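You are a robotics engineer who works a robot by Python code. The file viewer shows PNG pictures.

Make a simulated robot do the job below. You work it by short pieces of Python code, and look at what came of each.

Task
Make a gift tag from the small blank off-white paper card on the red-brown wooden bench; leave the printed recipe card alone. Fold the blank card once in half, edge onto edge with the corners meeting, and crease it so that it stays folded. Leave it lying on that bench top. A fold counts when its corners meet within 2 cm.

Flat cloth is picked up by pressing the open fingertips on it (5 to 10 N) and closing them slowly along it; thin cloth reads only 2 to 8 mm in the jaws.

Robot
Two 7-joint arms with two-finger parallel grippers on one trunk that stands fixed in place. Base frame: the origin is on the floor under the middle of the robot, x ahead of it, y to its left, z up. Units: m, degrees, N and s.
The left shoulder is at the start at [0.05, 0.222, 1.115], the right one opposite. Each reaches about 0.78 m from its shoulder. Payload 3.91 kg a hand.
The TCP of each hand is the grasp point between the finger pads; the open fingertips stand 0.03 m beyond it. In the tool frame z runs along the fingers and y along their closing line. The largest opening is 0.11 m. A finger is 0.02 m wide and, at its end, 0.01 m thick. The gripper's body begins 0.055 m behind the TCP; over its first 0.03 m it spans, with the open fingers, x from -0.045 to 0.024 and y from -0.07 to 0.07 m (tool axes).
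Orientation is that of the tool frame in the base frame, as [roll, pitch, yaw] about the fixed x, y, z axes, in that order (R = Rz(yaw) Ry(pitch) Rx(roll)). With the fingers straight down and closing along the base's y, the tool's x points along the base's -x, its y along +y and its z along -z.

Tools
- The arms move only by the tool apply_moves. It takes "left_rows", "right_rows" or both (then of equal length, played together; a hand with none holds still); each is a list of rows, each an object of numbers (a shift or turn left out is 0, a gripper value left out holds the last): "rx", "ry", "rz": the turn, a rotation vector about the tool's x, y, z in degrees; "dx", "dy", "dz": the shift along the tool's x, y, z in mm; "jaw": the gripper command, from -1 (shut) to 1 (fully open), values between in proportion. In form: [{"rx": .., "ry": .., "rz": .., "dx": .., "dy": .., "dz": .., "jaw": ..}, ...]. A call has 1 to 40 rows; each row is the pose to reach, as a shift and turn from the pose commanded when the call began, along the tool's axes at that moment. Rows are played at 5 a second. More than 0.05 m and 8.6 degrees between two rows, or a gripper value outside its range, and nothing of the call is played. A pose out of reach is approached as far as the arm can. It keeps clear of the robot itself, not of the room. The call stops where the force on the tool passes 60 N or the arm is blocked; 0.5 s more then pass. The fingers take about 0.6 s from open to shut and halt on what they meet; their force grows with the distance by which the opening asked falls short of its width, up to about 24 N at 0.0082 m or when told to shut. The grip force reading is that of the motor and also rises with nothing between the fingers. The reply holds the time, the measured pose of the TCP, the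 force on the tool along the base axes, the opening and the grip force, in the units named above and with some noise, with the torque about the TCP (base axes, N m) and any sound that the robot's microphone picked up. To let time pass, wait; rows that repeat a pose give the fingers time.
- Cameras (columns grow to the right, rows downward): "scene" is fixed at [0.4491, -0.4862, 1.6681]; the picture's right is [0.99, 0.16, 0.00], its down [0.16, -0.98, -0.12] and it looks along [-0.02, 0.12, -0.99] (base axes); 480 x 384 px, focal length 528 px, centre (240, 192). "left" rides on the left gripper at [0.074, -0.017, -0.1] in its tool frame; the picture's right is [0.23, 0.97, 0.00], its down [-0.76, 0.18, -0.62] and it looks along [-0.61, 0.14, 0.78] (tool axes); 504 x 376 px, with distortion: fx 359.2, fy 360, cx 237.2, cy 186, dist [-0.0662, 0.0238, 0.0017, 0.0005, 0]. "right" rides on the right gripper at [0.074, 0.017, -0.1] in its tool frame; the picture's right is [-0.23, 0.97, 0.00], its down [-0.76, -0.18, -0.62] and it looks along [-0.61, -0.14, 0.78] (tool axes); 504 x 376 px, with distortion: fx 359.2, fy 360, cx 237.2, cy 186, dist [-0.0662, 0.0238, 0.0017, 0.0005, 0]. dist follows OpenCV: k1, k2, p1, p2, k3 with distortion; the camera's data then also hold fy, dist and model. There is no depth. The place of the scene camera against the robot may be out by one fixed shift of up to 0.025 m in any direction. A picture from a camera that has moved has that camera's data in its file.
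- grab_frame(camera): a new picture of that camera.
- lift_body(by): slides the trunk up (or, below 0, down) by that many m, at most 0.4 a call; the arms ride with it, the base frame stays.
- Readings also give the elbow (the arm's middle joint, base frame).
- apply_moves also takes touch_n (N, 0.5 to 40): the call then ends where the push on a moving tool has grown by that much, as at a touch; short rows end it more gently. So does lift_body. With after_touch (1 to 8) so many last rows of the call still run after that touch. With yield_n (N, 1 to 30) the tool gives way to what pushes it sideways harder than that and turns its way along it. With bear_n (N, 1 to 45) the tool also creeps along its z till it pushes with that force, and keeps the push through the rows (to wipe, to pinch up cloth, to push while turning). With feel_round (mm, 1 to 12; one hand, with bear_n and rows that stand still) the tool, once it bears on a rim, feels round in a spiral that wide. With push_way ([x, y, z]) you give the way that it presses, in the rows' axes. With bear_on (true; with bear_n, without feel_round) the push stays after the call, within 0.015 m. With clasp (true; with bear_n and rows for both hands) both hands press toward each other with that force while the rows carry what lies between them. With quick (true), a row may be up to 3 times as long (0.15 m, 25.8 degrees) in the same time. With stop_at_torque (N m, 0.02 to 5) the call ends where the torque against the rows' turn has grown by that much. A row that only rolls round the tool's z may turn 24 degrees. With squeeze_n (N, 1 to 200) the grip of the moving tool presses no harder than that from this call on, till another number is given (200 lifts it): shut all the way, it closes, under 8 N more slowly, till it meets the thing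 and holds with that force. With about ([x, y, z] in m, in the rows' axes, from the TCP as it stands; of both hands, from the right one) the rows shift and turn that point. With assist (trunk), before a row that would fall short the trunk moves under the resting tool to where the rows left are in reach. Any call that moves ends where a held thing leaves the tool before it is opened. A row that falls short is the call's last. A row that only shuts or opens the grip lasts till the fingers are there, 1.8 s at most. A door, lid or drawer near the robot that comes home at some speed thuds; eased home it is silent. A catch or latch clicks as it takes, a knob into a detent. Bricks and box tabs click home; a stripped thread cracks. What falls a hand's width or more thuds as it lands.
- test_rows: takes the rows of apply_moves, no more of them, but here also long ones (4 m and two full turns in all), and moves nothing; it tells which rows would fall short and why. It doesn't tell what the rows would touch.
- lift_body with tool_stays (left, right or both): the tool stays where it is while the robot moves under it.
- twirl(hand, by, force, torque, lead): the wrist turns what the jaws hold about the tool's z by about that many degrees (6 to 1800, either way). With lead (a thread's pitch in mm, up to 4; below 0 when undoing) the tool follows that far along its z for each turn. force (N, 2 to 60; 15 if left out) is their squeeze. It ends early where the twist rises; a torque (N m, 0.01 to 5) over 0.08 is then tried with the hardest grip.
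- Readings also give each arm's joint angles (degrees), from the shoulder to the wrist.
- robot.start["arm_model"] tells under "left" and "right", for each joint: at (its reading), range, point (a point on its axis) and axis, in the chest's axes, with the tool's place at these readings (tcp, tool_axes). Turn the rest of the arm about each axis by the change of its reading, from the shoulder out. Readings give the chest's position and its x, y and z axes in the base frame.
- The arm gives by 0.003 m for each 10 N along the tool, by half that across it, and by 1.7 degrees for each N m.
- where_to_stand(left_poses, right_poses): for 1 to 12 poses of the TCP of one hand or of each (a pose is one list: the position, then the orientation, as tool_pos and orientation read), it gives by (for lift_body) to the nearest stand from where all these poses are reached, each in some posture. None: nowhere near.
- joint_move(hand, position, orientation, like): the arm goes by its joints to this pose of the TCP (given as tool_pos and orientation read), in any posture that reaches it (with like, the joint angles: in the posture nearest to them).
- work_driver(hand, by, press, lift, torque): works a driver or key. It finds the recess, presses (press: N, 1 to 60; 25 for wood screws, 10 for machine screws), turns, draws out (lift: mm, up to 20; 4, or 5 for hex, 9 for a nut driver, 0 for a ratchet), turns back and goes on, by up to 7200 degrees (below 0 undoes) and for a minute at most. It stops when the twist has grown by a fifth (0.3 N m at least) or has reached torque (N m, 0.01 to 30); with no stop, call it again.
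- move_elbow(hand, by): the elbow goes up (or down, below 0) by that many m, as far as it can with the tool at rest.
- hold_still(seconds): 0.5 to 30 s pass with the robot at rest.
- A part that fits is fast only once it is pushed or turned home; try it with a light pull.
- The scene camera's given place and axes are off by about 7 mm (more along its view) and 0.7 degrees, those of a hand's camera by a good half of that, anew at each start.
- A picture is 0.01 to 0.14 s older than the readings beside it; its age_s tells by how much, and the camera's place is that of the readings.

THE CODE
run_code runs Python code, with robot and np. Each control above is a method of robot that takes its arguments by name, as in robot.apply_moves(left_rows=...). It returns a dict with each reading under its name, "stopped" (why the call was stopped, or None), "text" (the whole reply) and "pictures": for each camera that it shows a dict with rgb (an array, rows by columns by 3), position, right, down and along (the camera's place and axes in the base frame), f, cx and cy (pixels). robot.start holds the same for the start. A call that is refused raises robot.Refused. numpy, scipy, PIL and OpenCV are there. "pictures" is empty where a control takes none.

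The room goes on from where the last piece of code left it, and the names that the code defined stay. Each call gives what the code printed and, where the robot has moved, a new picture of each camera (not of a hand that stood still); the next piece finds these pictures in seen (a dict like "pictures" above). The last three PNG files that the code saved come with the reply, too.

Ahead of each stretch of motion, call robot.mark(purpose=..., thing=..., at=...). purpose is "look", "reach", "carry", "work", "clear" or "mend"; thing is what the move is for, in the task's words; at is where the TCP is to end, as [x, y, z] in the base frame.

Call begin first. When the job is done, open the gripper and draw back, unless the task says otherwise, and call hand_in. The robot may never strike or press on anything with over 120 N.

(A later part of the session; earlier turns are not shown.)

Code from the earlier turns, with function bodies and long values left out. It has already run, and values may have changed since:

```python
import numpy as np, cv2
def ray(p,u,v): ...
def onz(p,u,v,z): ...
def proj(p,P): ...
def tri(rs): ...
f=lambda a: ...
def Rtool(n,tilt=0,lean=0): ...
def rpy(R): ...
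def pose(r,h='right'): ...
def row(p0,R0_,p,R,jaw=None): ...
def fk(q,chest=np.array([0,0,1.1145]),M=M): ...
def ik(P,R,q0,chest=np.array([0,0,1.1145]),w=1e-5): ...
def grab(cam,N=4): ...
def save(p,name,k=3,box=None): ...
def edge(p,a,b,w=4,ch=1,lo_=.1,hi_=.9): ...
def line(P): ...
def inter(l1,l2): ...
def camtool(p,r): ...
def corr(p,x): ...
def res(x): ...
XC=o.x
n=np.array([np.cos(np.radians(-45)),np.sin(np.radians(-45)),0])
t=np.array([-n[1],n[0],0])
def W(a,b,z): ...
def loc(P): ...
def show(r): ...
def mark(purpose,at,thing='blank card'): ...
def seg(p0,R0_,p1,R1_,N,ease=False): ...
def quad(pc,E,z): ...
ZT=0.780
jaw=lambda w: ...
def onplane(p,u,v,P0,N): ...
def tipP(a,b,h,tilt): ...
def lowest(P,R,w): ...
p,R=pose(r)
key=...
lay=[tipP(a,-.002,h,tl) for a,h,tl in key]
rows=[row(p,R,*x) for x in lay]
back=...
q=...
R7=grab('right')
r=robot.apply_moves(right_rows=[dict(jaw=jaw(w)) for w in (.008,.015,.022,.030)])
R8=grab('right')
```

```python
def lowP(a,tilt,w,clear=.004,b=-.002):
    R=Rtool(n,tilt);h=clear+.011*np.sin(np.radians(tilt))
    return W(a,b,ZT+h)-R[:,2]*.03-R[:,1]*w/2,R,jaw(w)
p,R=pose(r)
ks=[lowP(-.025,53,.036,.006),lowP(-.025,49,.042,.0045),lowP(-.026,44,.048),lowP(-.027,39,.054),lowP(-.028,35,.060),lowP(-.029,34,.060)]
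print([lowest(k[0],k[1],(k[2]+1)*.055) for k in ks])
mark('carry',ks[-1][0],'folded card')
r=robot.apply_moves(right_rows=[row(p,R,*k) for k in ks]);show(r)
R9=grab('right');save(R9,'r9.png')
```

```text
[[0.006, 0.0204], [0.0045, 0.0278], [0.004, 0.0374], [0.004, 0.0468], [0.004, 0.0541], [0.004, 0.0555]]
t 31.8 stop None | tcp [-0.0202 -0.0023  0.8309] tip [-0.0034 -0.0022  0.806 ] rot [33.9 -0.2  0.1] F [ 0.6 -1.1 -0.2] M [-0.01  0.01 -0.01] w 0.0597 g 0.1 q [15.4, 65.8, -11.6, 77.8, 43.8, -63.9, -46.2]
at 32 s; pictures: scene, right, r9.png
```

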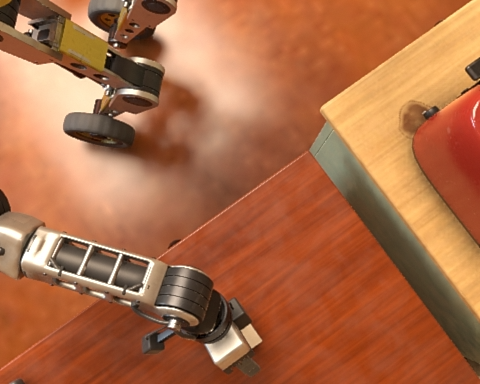

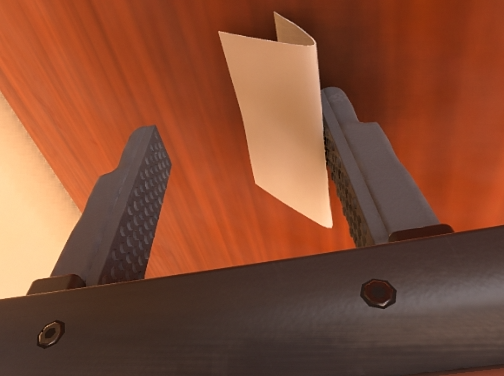

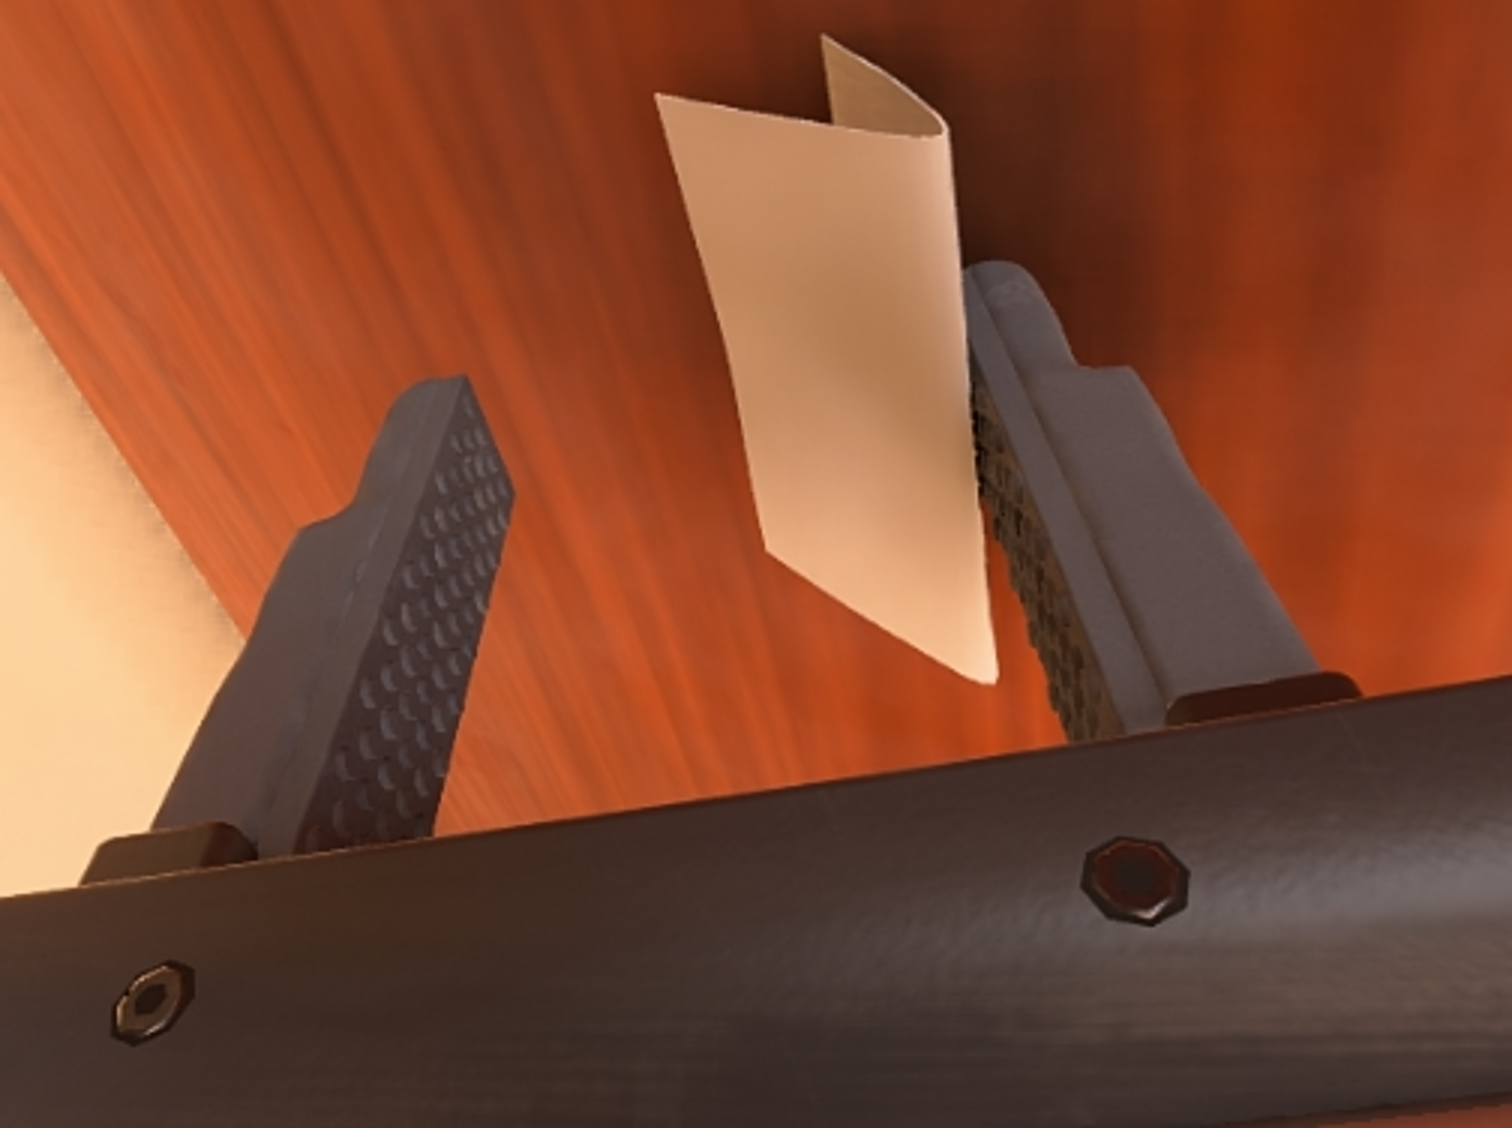

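```python
R9c=corr(R9,XC)
print(loc(onz(R9c,*f((823,35)),ZT)))
for uv in [(823,35),(656,94),(946,132)]:
    print(uv,loc(onplane(R9c,*f(uv),W(0,-.0358,0),t)).round(4))
for uv in [(766,549),(995,683)]:
    print(uv,loc(onplane(R9c,*f(uv),W(0,.0358,0),t)).round(4))
```

```text
[-0.01284602 -0.03714771  0.78      ]
(823, 35) [-0.0099 -0.0358  0.7752]
(656, 94) [ 0.0031 -0.0358  0.7946]
(946, 132) [-0.0417 -0.0358  0.8087]
(766, 549) [0.0026 0.0358 0.7966]
(995, 683) [-0.0421  0.0358  0.8108]
at 32 s; pictures: none, as the robot has not moved
```

```python
p,R=ks[-1][:2]
ks=[lowP(-.035,34,.06),lowP(-.043,34,.06),lowP(-.051,33,.06),lowP(-.059,32,.06),lowP(-.067,31,.06),lowP(-.073,29,.06,.008),lowP(-.075,25,.052,.016),lowP(-.073,19,.040,.024),lowP(-.067,12,.026,.029),lowP(-.060,6,.012,.030),lowP(-.054,1.5,0,.028),lowP(-.053,0,0,.026)]
mark('reach',ks[-1][0],'fold of the card')
r=robot.apply_moves(right_rows=[row(p,R,*k) for k in ks]);show(r)
R10=grab('right');save(R10,'r10.png')
```

```text
t 34.5 stop None | tcp [-0.053  -0.003   0.8365] tip [-0.0532 -0.0029  0.8065] rot [-0.4 -0.2 -0. ] F [ 0.1 -0.6  0.2] M [-0.01  0.    0.  ] w 0.0 g 17.9 q [44.9, 57.6, -21.6, 50.5, 55.4, -95.8, -67.9]
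at 35 s; pictures: scene, right, r10.png
```

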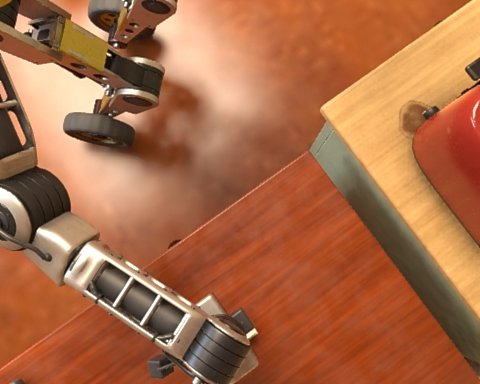

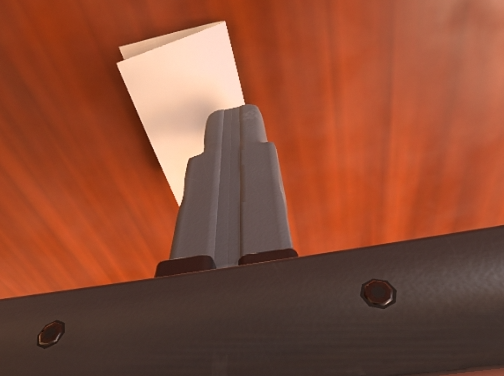

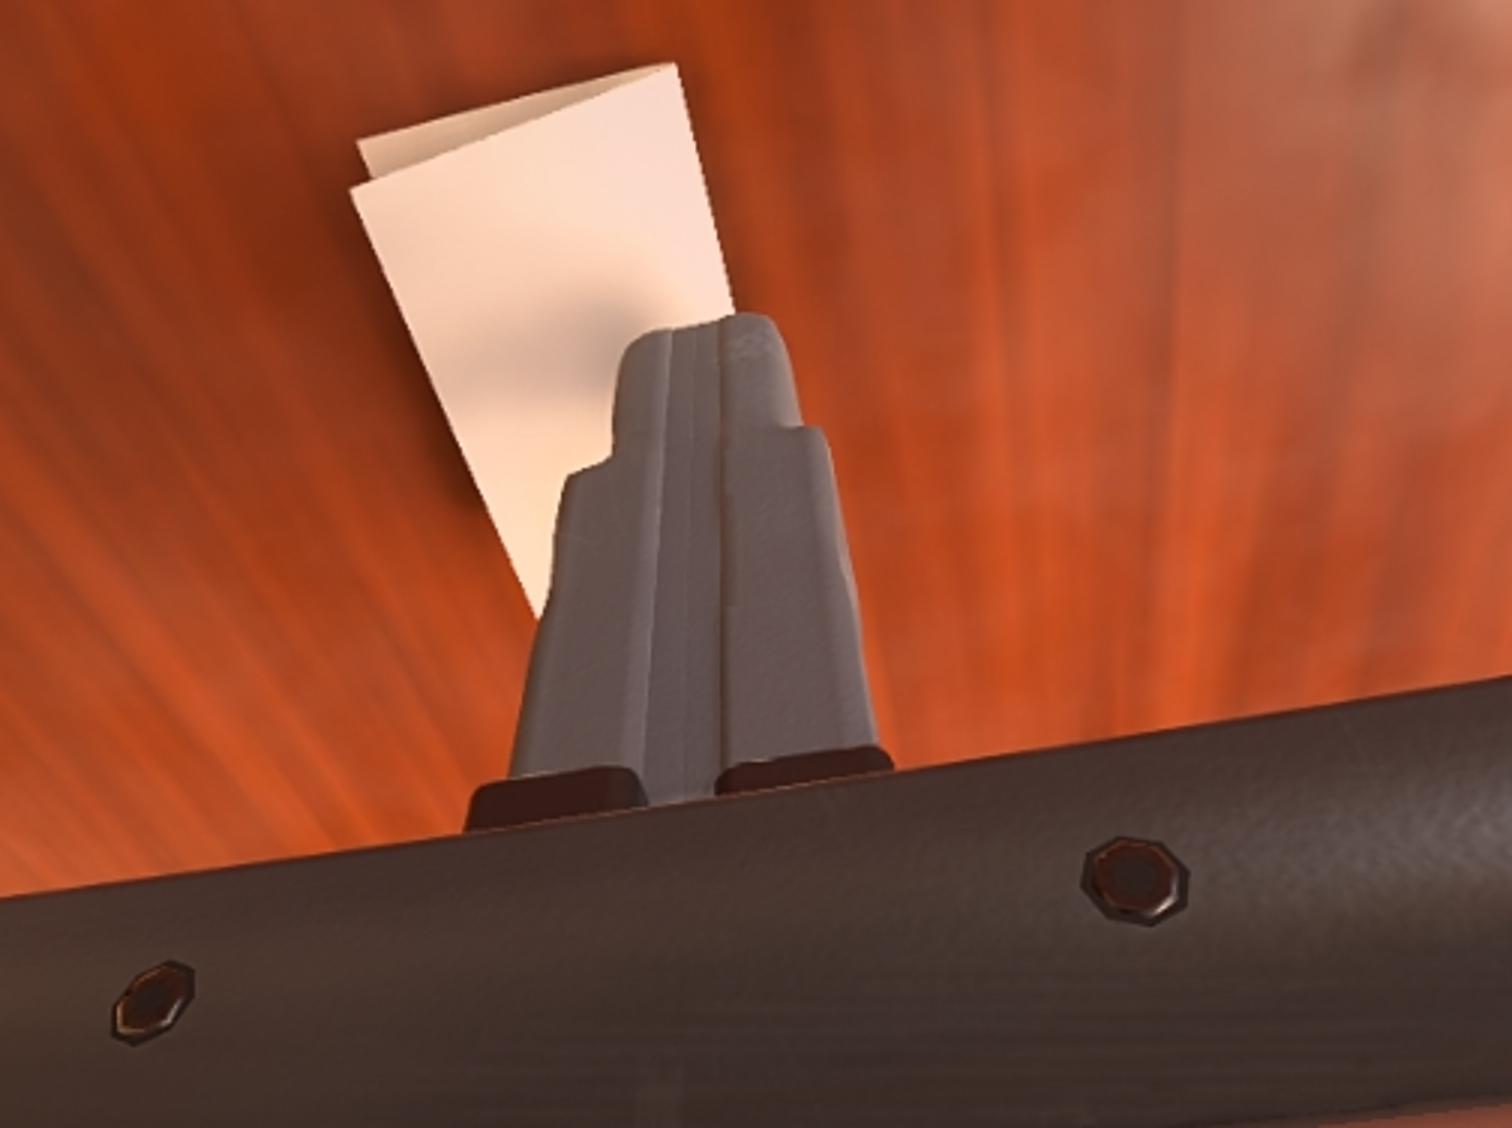

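```python
R10c=corr(R10,XC)
lc=onz(R10c,*f((357,141)),ZT+.001);print(loc(lc))
for uv in [(677,63),(735,312)]: print(uv,loc(onz(R10c,*f(uv),ZT+.003)).round(4))
print(loc(onplane(R10c,*f((350,189)),lc,t)))
```

```text
[-0.01137416 -0.03598911  0.781     ]
(677, 63) [-0.0564 -0.036   0.783 ]
(735, 312) [-0.0562 -0.0001  0.783 ]
[-0.01654136 -0.03598911  0.80301683]
at 35 s; pictures: none, as the robot has not moved
```

```python
p,R=pose(r)
NC=-.054
ks=[tipP(NC,-.010,.022,0),tipP(NC,-.020,.016,0),tipP(NC,-.026,.010,0),tipP(NC,-.027,.006,0),tipP(NC,-.027,.003,0)]
mark('work',tipP(NC,-.027,.001,0)[0],'crease of the card')
r=robot.apply_moves(right_rows=[row(p,R,*k) for k in ks]);show(r)
r=robot.apply_moves(right_rows=[dict(dz=1.5)]+[dict(dz=3)]*5,bear_n=25);show(r)
print([l for l in r['text'].split('\n') if 'left' not in l])
R11=grab('right',2);save(R11,'r11.png')
```

```text
t 35.9 stop None | tcp [-0.0528 -0.0262  0.8121] tip [-0.0528 -0.0262  0.7821] rot [ 0.1 -0.  -0.2] F [0.2 0.9 1.9] M [ 0.01 -0.05  0.  ] w 0.0 g 18.0 q [40.2, 58.9, -20.2, 49.3, 56.8, -91.8, -70.3]
t 37.3 stop None | tcp [-0.0537 -0.0261  0.8104] tip [-0.0534 -0.026   0.7804] rot [ 0.5 -0.1 -0.1] F [-5.4 -1.4 25.5] M [-0.01  0.02 -0.01] w 0.0 g 17.9 q [40.3, 58.5, -20.2, 48.4, 56.5, -90.9, -70.7]
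['clock: 37.3', 'right_tool_pos: [0.4211, -0.6105, 0.8104]', 'right_orientation: [-179.5, 0.1, -134.9]', 'right_wrist_force: [-4.8, 2.8, 25.5]', 'right_mean force: [-4.22, 2.86, 24.43]', 'right_moment: [0.01, 0.02, -0.01]', 'right_gripper_width: 0.0', 'right_grasp_force: 17.9', 'right_joint angles: [40.3, 58.5, -20.2, 48.4, 56.5, -90.9, -70.7]', 'right_elbow: [0.1662, -0.473, 1.0029]', "right joints allow a turn about the tool's z of: [260.0, -100.0]", 'chest position: [-0.0004, 0.0022, 1.1152]', 'chest axes: [[1.0, 0.0, 0.0021], [0.0, 1.0, -0.0028], [-0.0021, 0.0028, 1.0]]']
at 37 s; pictures: scene, right, r11.png
```

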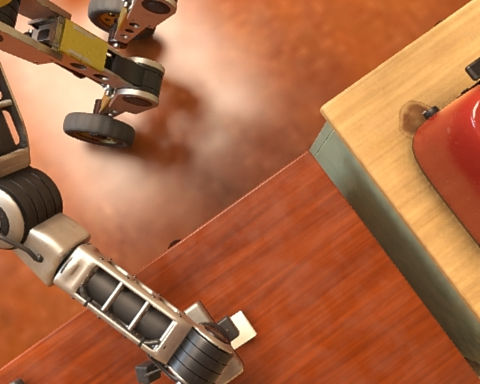

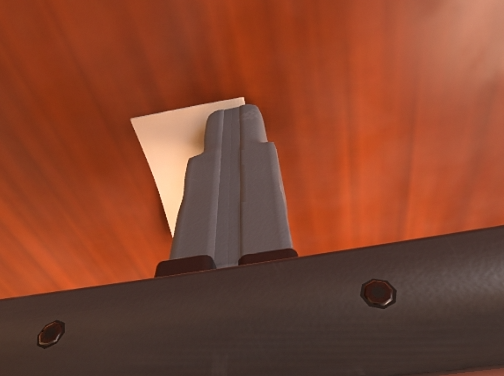

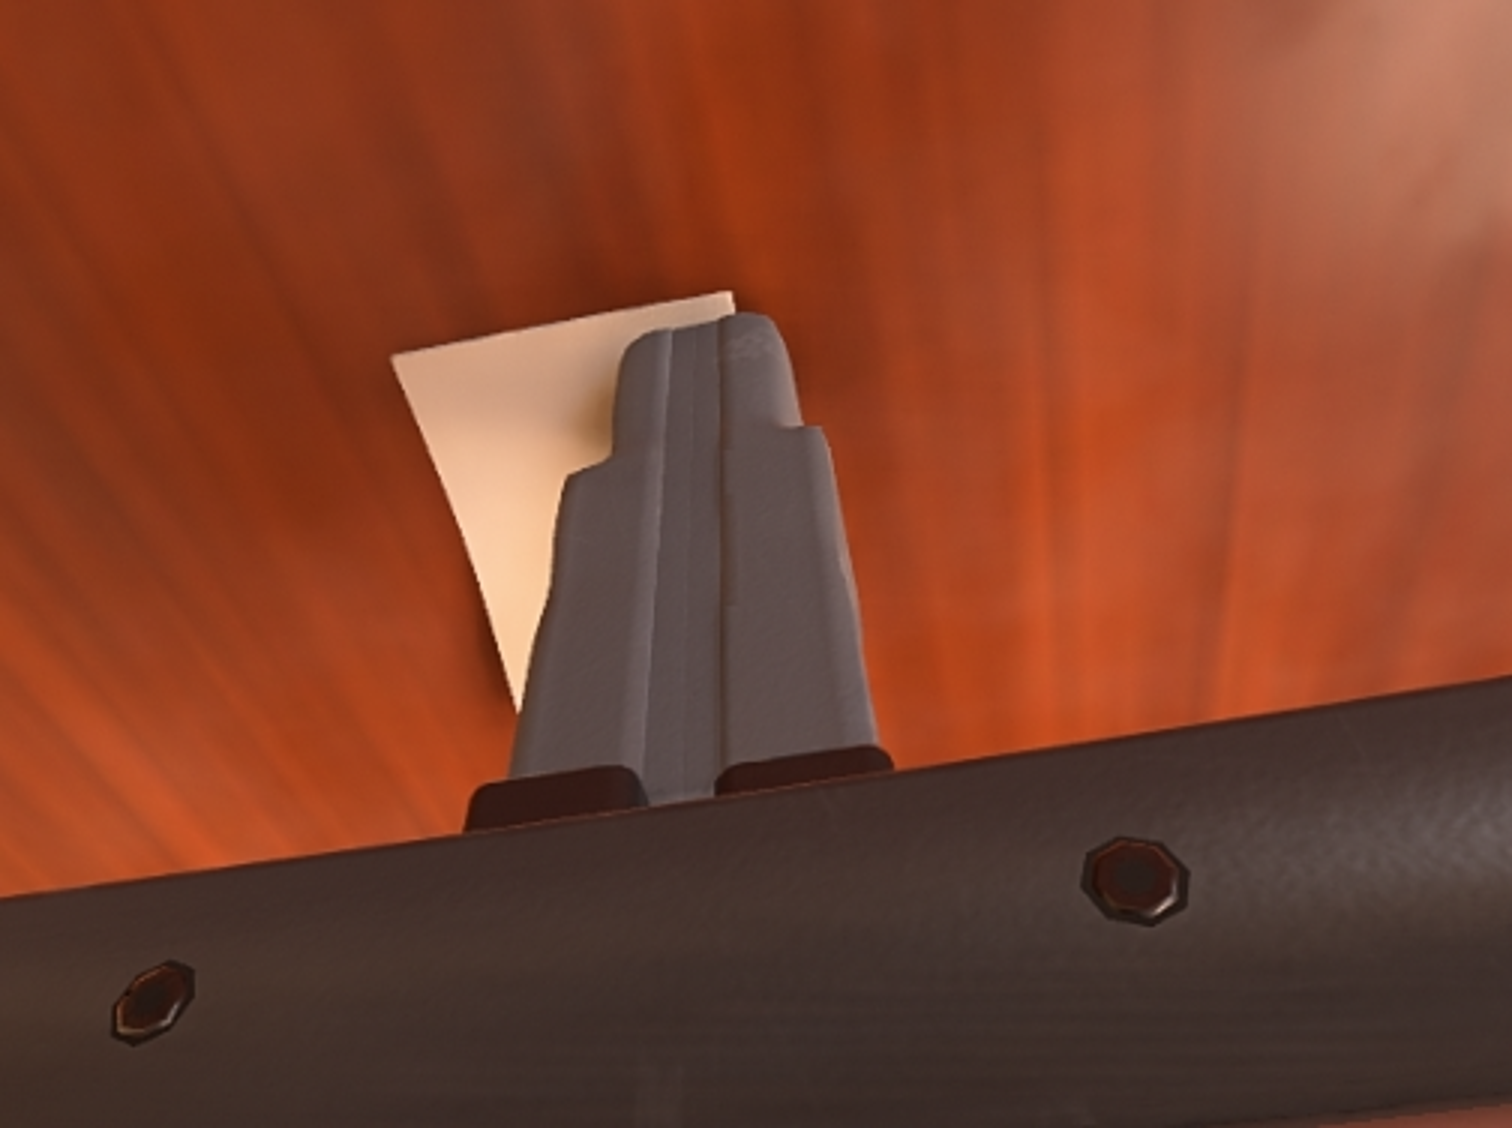

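```python
mark('work',tipP(NC,-.009,.001,0)[0],'crease of the card')
r=robot.apply_moves(right_rows=[dict(dz=-8),dict(dz=-17),dict(dz=-21,dx=-3),dict(dz=-21,dx=-13),dict(dz=-19,dx=-17.5)]);show(r)
R12=grab('right',2);save(R12,'r12.png')
```

```text
t 38.6 stop None | tcp [-0.0542 -0.0091  0.8172] tip [-0.0542 -0.0091  0.7872] rot [-0.   0.  -0.2] F [-0.7  0.6  0.7] M [0.01 0.02 0.03] w 0.0 g 17.7 q [42.0, 57.5, -21.0, 50.0, 55.5, -93.0, -68.4]
at 39 s; pictures: scene, right, r12.png
```

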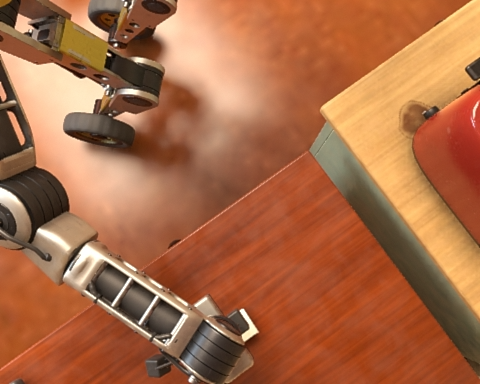

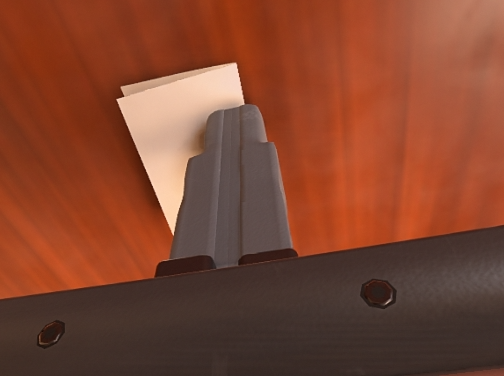

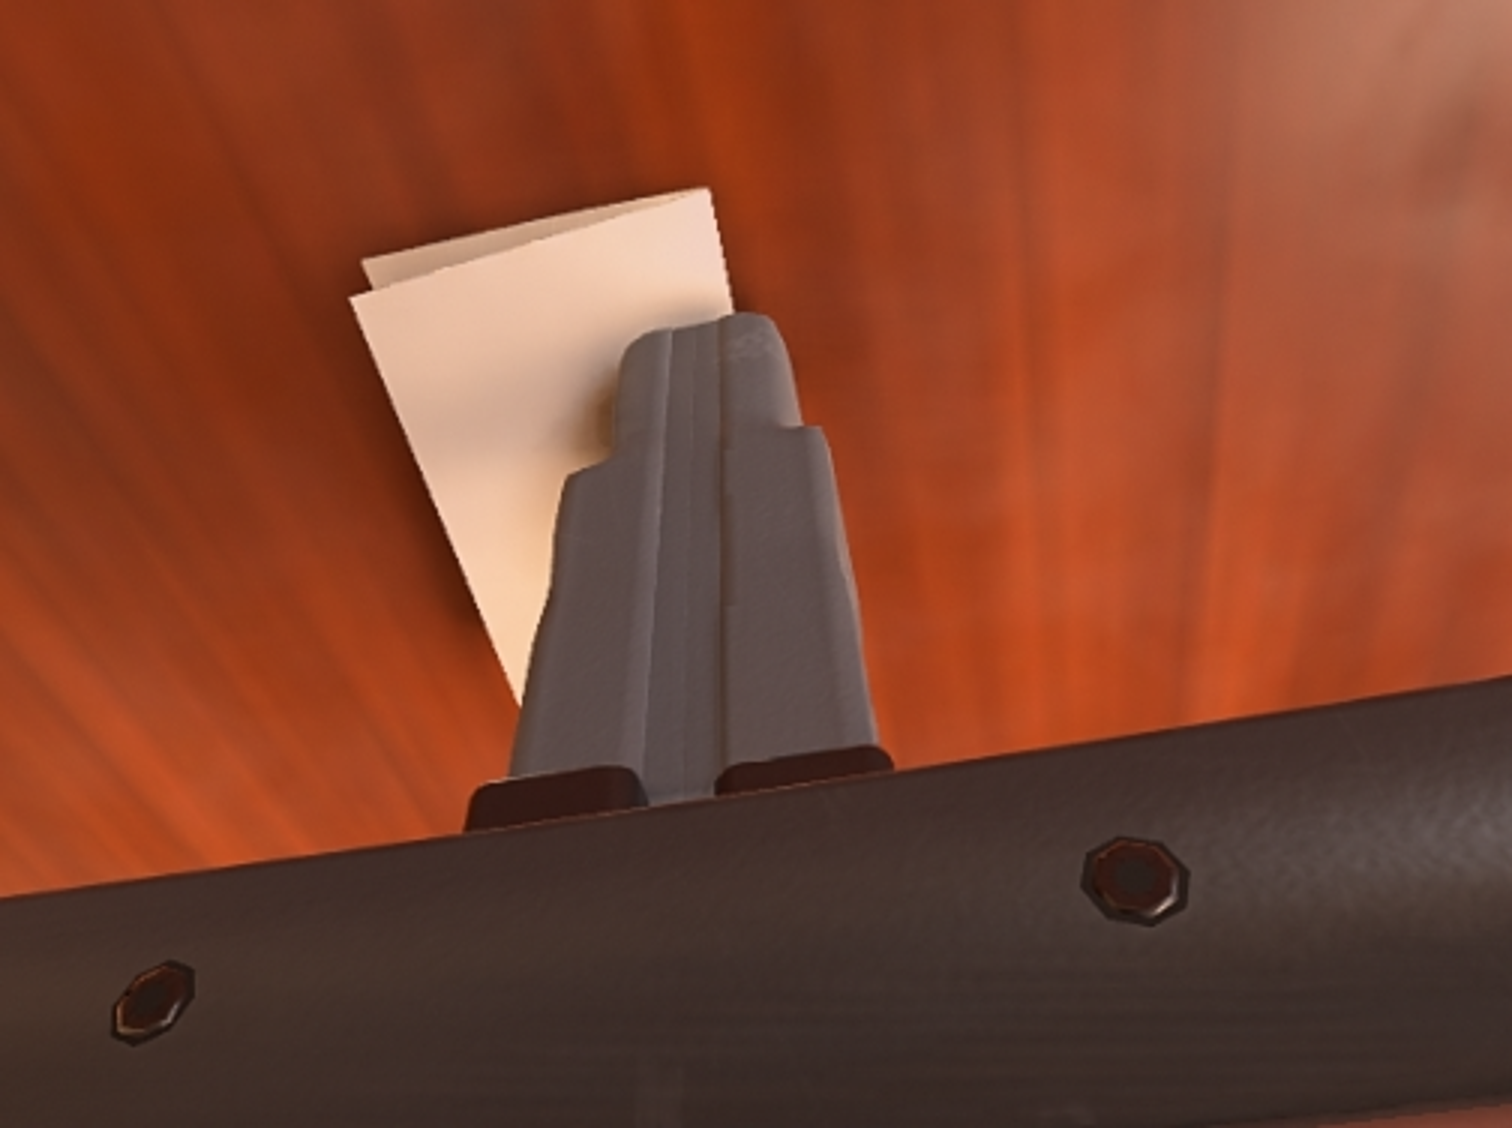

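```python
R12c=corr(R12,XC)
lc=onz(R12c,*f((362,260)),ZT+.001);print(loc(lc),loc(onplane(R12c,*f((349,298)),lc,t)))
for uv in [(709,188),(733,311)]: print(uv,loc(onz(R12c,*f(uv),ZT+.002)).round(4))
for i,b in enumerate((-.009,.0085,.026)):
    r=robot.apply_moves(right_rows=[dict(dz=2)]+[dict(dz=4)]*6,bear_n=25);show(r)
    if r['stopped']: break
    if i<2:
        mark('work',tipP(NC,b+.0175,.001,0)[0],'crease of the card')
        r=robot.apply_moves(right_rows=[dict(dz=-9),dict(dz=-18),dict(dz=-22,dx=-3),dict(dz=-22,dx=-13),dict(dz=-19,dx=-17.5)]);show(r)
R13=grab('right',2);save(R13,'r13.png')
```

```text
[-0.01334058 -0.03362348  0.781     ] [-0.0150953  -0.03362348  0.79304699]
(709, 188) [-0.0582 -0.0328  0.782 ]
(733, 311) [-0.0576 -0.0165  0.782 ]
t 40.2 stop None | tcp [-0.053  -0.0086  0.8107] tip [-0.0527 -0.0085  0.7807] rot [ 0.5 -0.1 -0.1] F [-4.8 -1.1 24.6] M [-0.07  0.03  0.  ] w 0.0 g 17.9 q [41.9, 56.8, -21.0, 48.6, 55.1, -91.5, -69.1]
t 41.5 stop None | tcp [-0.0537  0.0071  0.8173] tip [-0.0536  0.0071  0.7873] rot [ 0.1  0.1 -0.1] F [-0.1 -1.   0.1] M [-0.03  0.   -0.02] w 0.0 g 18.0 q [44.1, 55.5, -21.8, 49.6, 54.0, -93.5, -67.2]
t 43.1 stop None | tcp [-0.0539  0.0085  0.8113] tip [-0.0535  0.0085  0.7813] rot [ 0.8 -0.1 -0.1] F [-3.  -2.1 25. ] M [-0.07  0.01 -0.04] w 0.0 g 18.1 q [43.4, 55.1, -21.6, 48.8, 53.7, -91.7, -67.4]
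t 44.4 stop None | tcp [-0.0525  0.026   0.8163] tip [-0.0524  0.026   0.7863] rot [ 0.2 -0.  -0.1] F [ 0.4 -0.6 -0.2] M [-0.01  0.01 -0.02] w 0.0 g 17.9 q [45.3, 53.7, -22.5, 49.7, 52.8, -93.6, -65.6]
t 46.0 stop None | tcp [-0.0535  0.026   0.8113] tip [-0.0531  0.026   0.7813] rot [ 0.8 -0.1  0. ] F [-5.1 -1.4 24.1] M [-0.1   0.04 -0.01] w 0.0 g 18.0 q [45.3, 53.1, -22.5, 48.3, 52.3, -92.2, -66.1]
at 46 s; pictures: scene, right, r13.png
```

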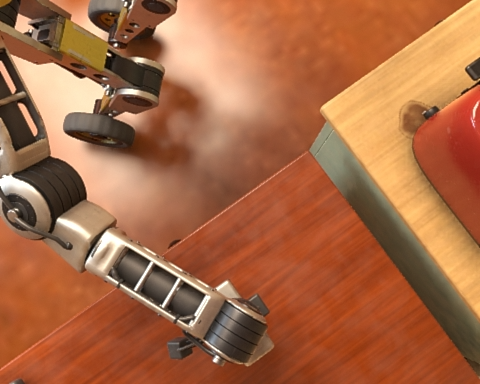

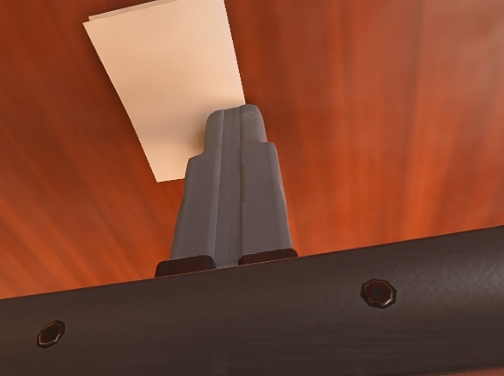

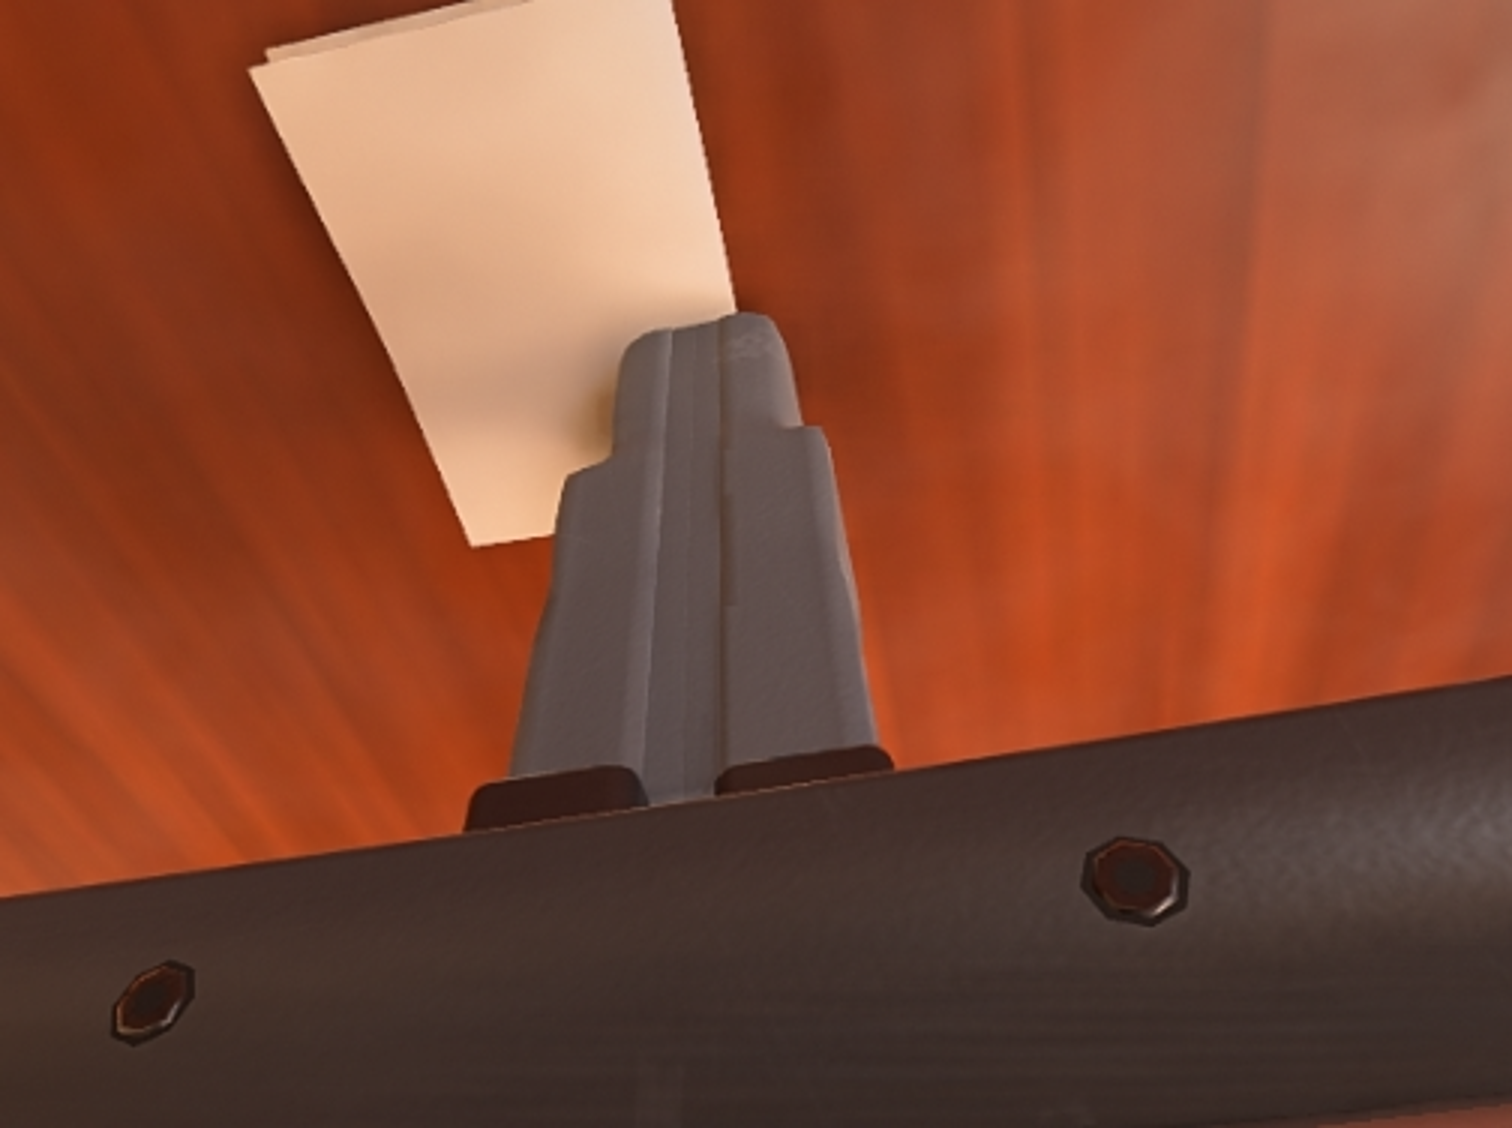

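```python
mark('clear',tipP(-.085,-.005,.03,0)[0],'folded card')
r=robot.apply_moves(right_rows=[dict(dz=-9),dict(dz=-19),dict(dz=-28,dx=3,dy=3),dict(dz=-35,dx=13,dy=13),dict(dz=-40,dx=25,dy=25),dict(dz=-42,dx=31,dy=31)]);show(r)
R14=grab('right',3);save(R14,'r14.png')
```

```text
t 48.2 stop None | tcp [-0.083  -0.0058  0.8378] tip [-0.0829 -0.0057  0.8078] rot [ 0.2 -0.1 -0.1] F [-0.9 -0.1 -0.7] M [-0.01 -0.01  0.  ] w 0.0 g 18.0 q [31.4, 62.6, -15.2, 65.9, 60.8, -96.6, -59.9]
at 48 s; pictures: scene, right, r14.png
```

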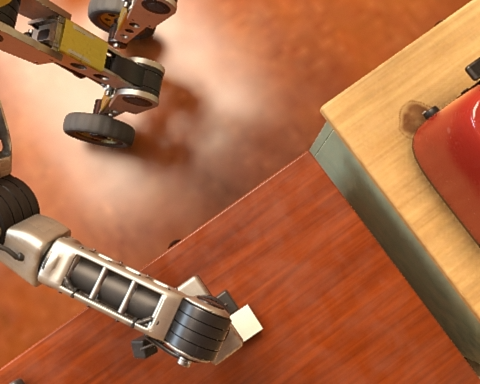

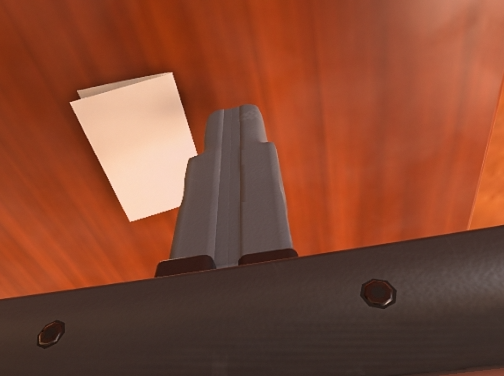

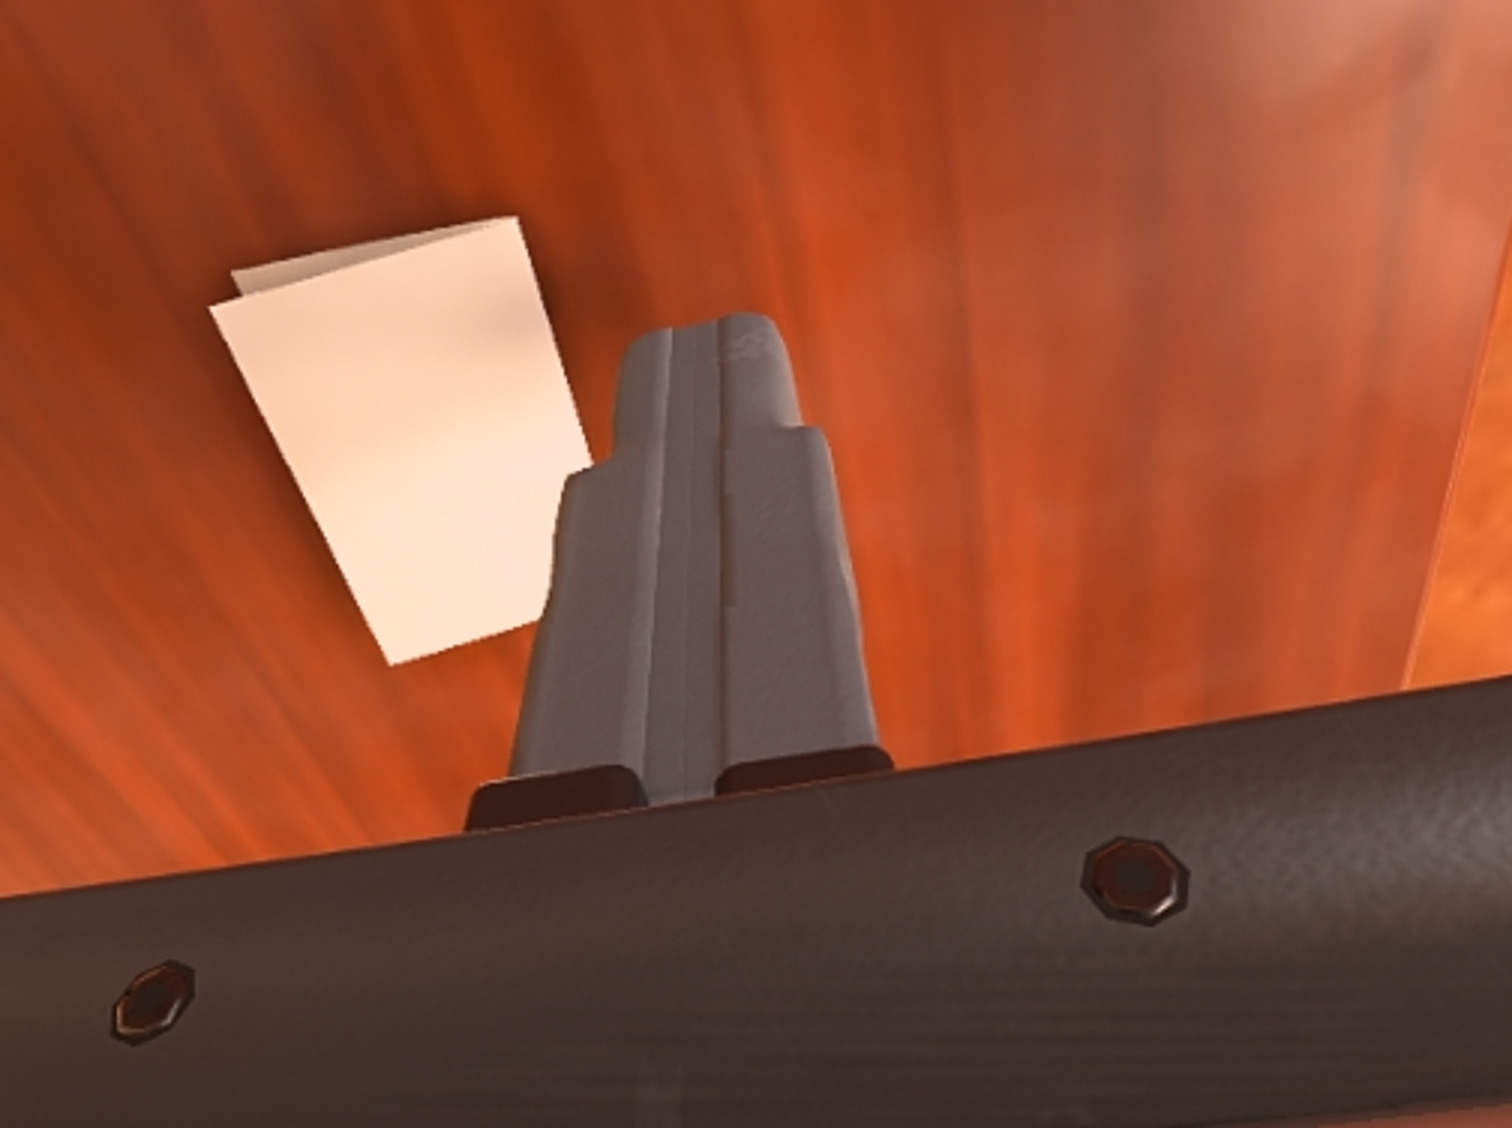

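```python
def gaps(Rp,Lc=(231,271),Uc=(208,307),Uf=(390,665),K0=(517,216),K1=(592,465),Uk=(541,619)):
    pc=corr(Rp,XC)
    Lc,Uc,Uf,K0,K1,Uk=[np.array(f(x)) for x in(Lc,Uc,Uf,K0,K1,Uk)]
    eU=edge(Rp,Uc,Uf,3);eK=edge(Rp,K0,K1,3);eL=edge(Rp,Lc,K0,2.5,lo_=.05,hi_=.5);eS=edge(Rp,Uc,K0,2,lo_=.02,hi_=.09);eF=edge(Rp,Uf,Uk,3)
    uc=inter(line(eU[:8]),(eS.mean(0),(K0-Uc)/np.linalg.norm(K0-Uc)));uf=inter(line(eU[-8:]),line(eF))
    kc,kd=line(np.array([onz(pc,*x,ZT+.001) for x in eK]));kd*=np.sign(kd@t)
    lc=onz(pc,*Lc,ZT+.0005);k0=onz(pc,*K0,ZT+.001)
    U0=onplane(pc,*uc,lc,kd);lf=lc+kd*.0712;U1=onplane(pc,*uf,lf,kd)
    print('px',uc.round(2),uf.round(2),eL.mean(0).round(2),'fold',loc(k0).round(4),'dir',np.degrees(np.arctan2(kd@n,kd@t)).round(1))
    print('lower',loc(lc).round(4),'upper',loc(U0).round(4),loc(U1).round(4),'gaps',np.linalg.norm(U0-lc).round(4),np.linalg.norm(U1-lf).round(4),'halves',np.linalg.norm(lc-k0).round(4),np.linalg.norm(U0-k0).round(4))
gaps(R14)
r=robot.hold_still(seconds=5)
R15=grab('right',3);gaps(R15);save(R15,'r15.png',7,(55,55,215,235))
```

```text
px [ 69.23 101.78] [129.22 221.74] [102.8   84.51] fold [-0.0594 -0.0246  0.781 ] dir 2.4
lower [-0.0145 -0.0266  0.7805] upper [-0.016  -0.0265  0.7932] [-0.0126  0.0446  0.7932] gaps 0.0128 0.0128 halves 0.045 0.0452
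px [ 69.53 102.3 ] [129.57 222.37] [102.89  85.01] fold [-0.0594 -0.0246  0.781 ] dir 2.1
lower [-0.0144 -0.0265  0.7805] upper [-0.0164 -0.0265  0.7939] [-0.0129  0.0446  0.7938] gaps 0.0135 0.0134 halves 0.0451 0.045
at 53 s; pictures: scene, r15.png
```

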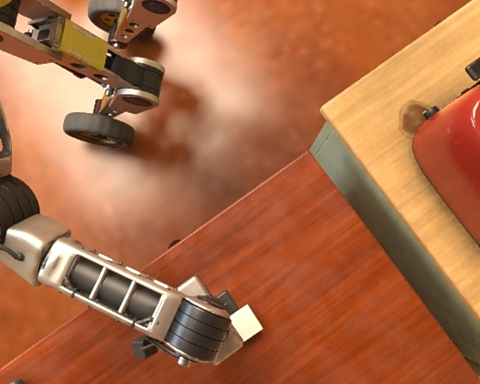

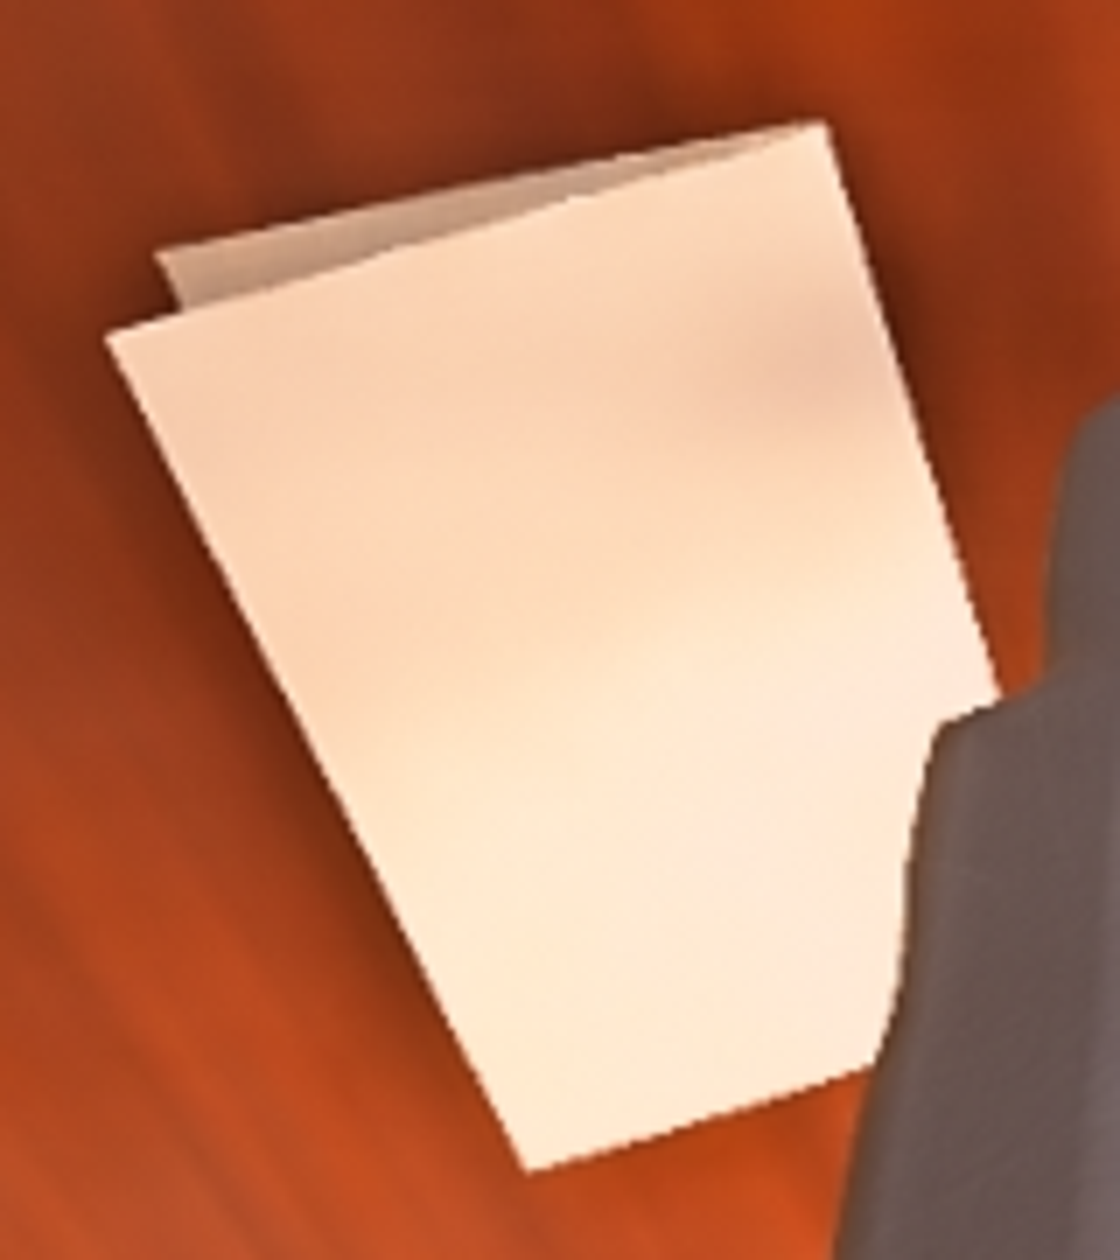

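```python
p,R=pose(r)
ks=[tipP(-.080,.003,.026,0),tipP(-.071,.019,.022,0),tipP(-.060,.033,.017,0),tipP(-.0545,.039,.013,0),tipP(-.054,.039,.009,0),tipP(-.054,.039,.005,0)]
mark('work',tipP(-.054,.039,.001,0)[0],'crease of the card')
r=robot.apply_moves(right_rows=[row(p,R,*k) for k in ks]);show(r)
r=robot.apply_moves(right_rows=[dict(dz=2)]+[dict(dz=4)]*6,bear_n=25);show(r)
R16=grab('right',2);save(R16,'r16.png')
```

```text
t 55.4 stop None | tcp [-0.0559  0.0385  0.8156] tip [-0.0558  0.0385  0.7856] rot [ 0.2 -0.  -0.1] F [-0.1 -0.6  0.2] M [-0.   -0.04  0.01] w 0.0 g 18.0 q [46.1, 52.3, -22.7, 50.1, 51.8, -94.1, -64.3]
t 57.0 stop None | tcp [-0.0556  0.0392  0.8106] tip [-0.0552  0.0392  0.7806] rot [0.9 0.  0.1] F [-3.1 -2.4 24.6] M [-0.17 -0.04 -0.05] w 0.0 g 17.6 q [45.8, 51.8, -22.8, 49.1, 51.3, -92.6, -64.5]
at 57 s; pictures: scene, right, r16.png
```

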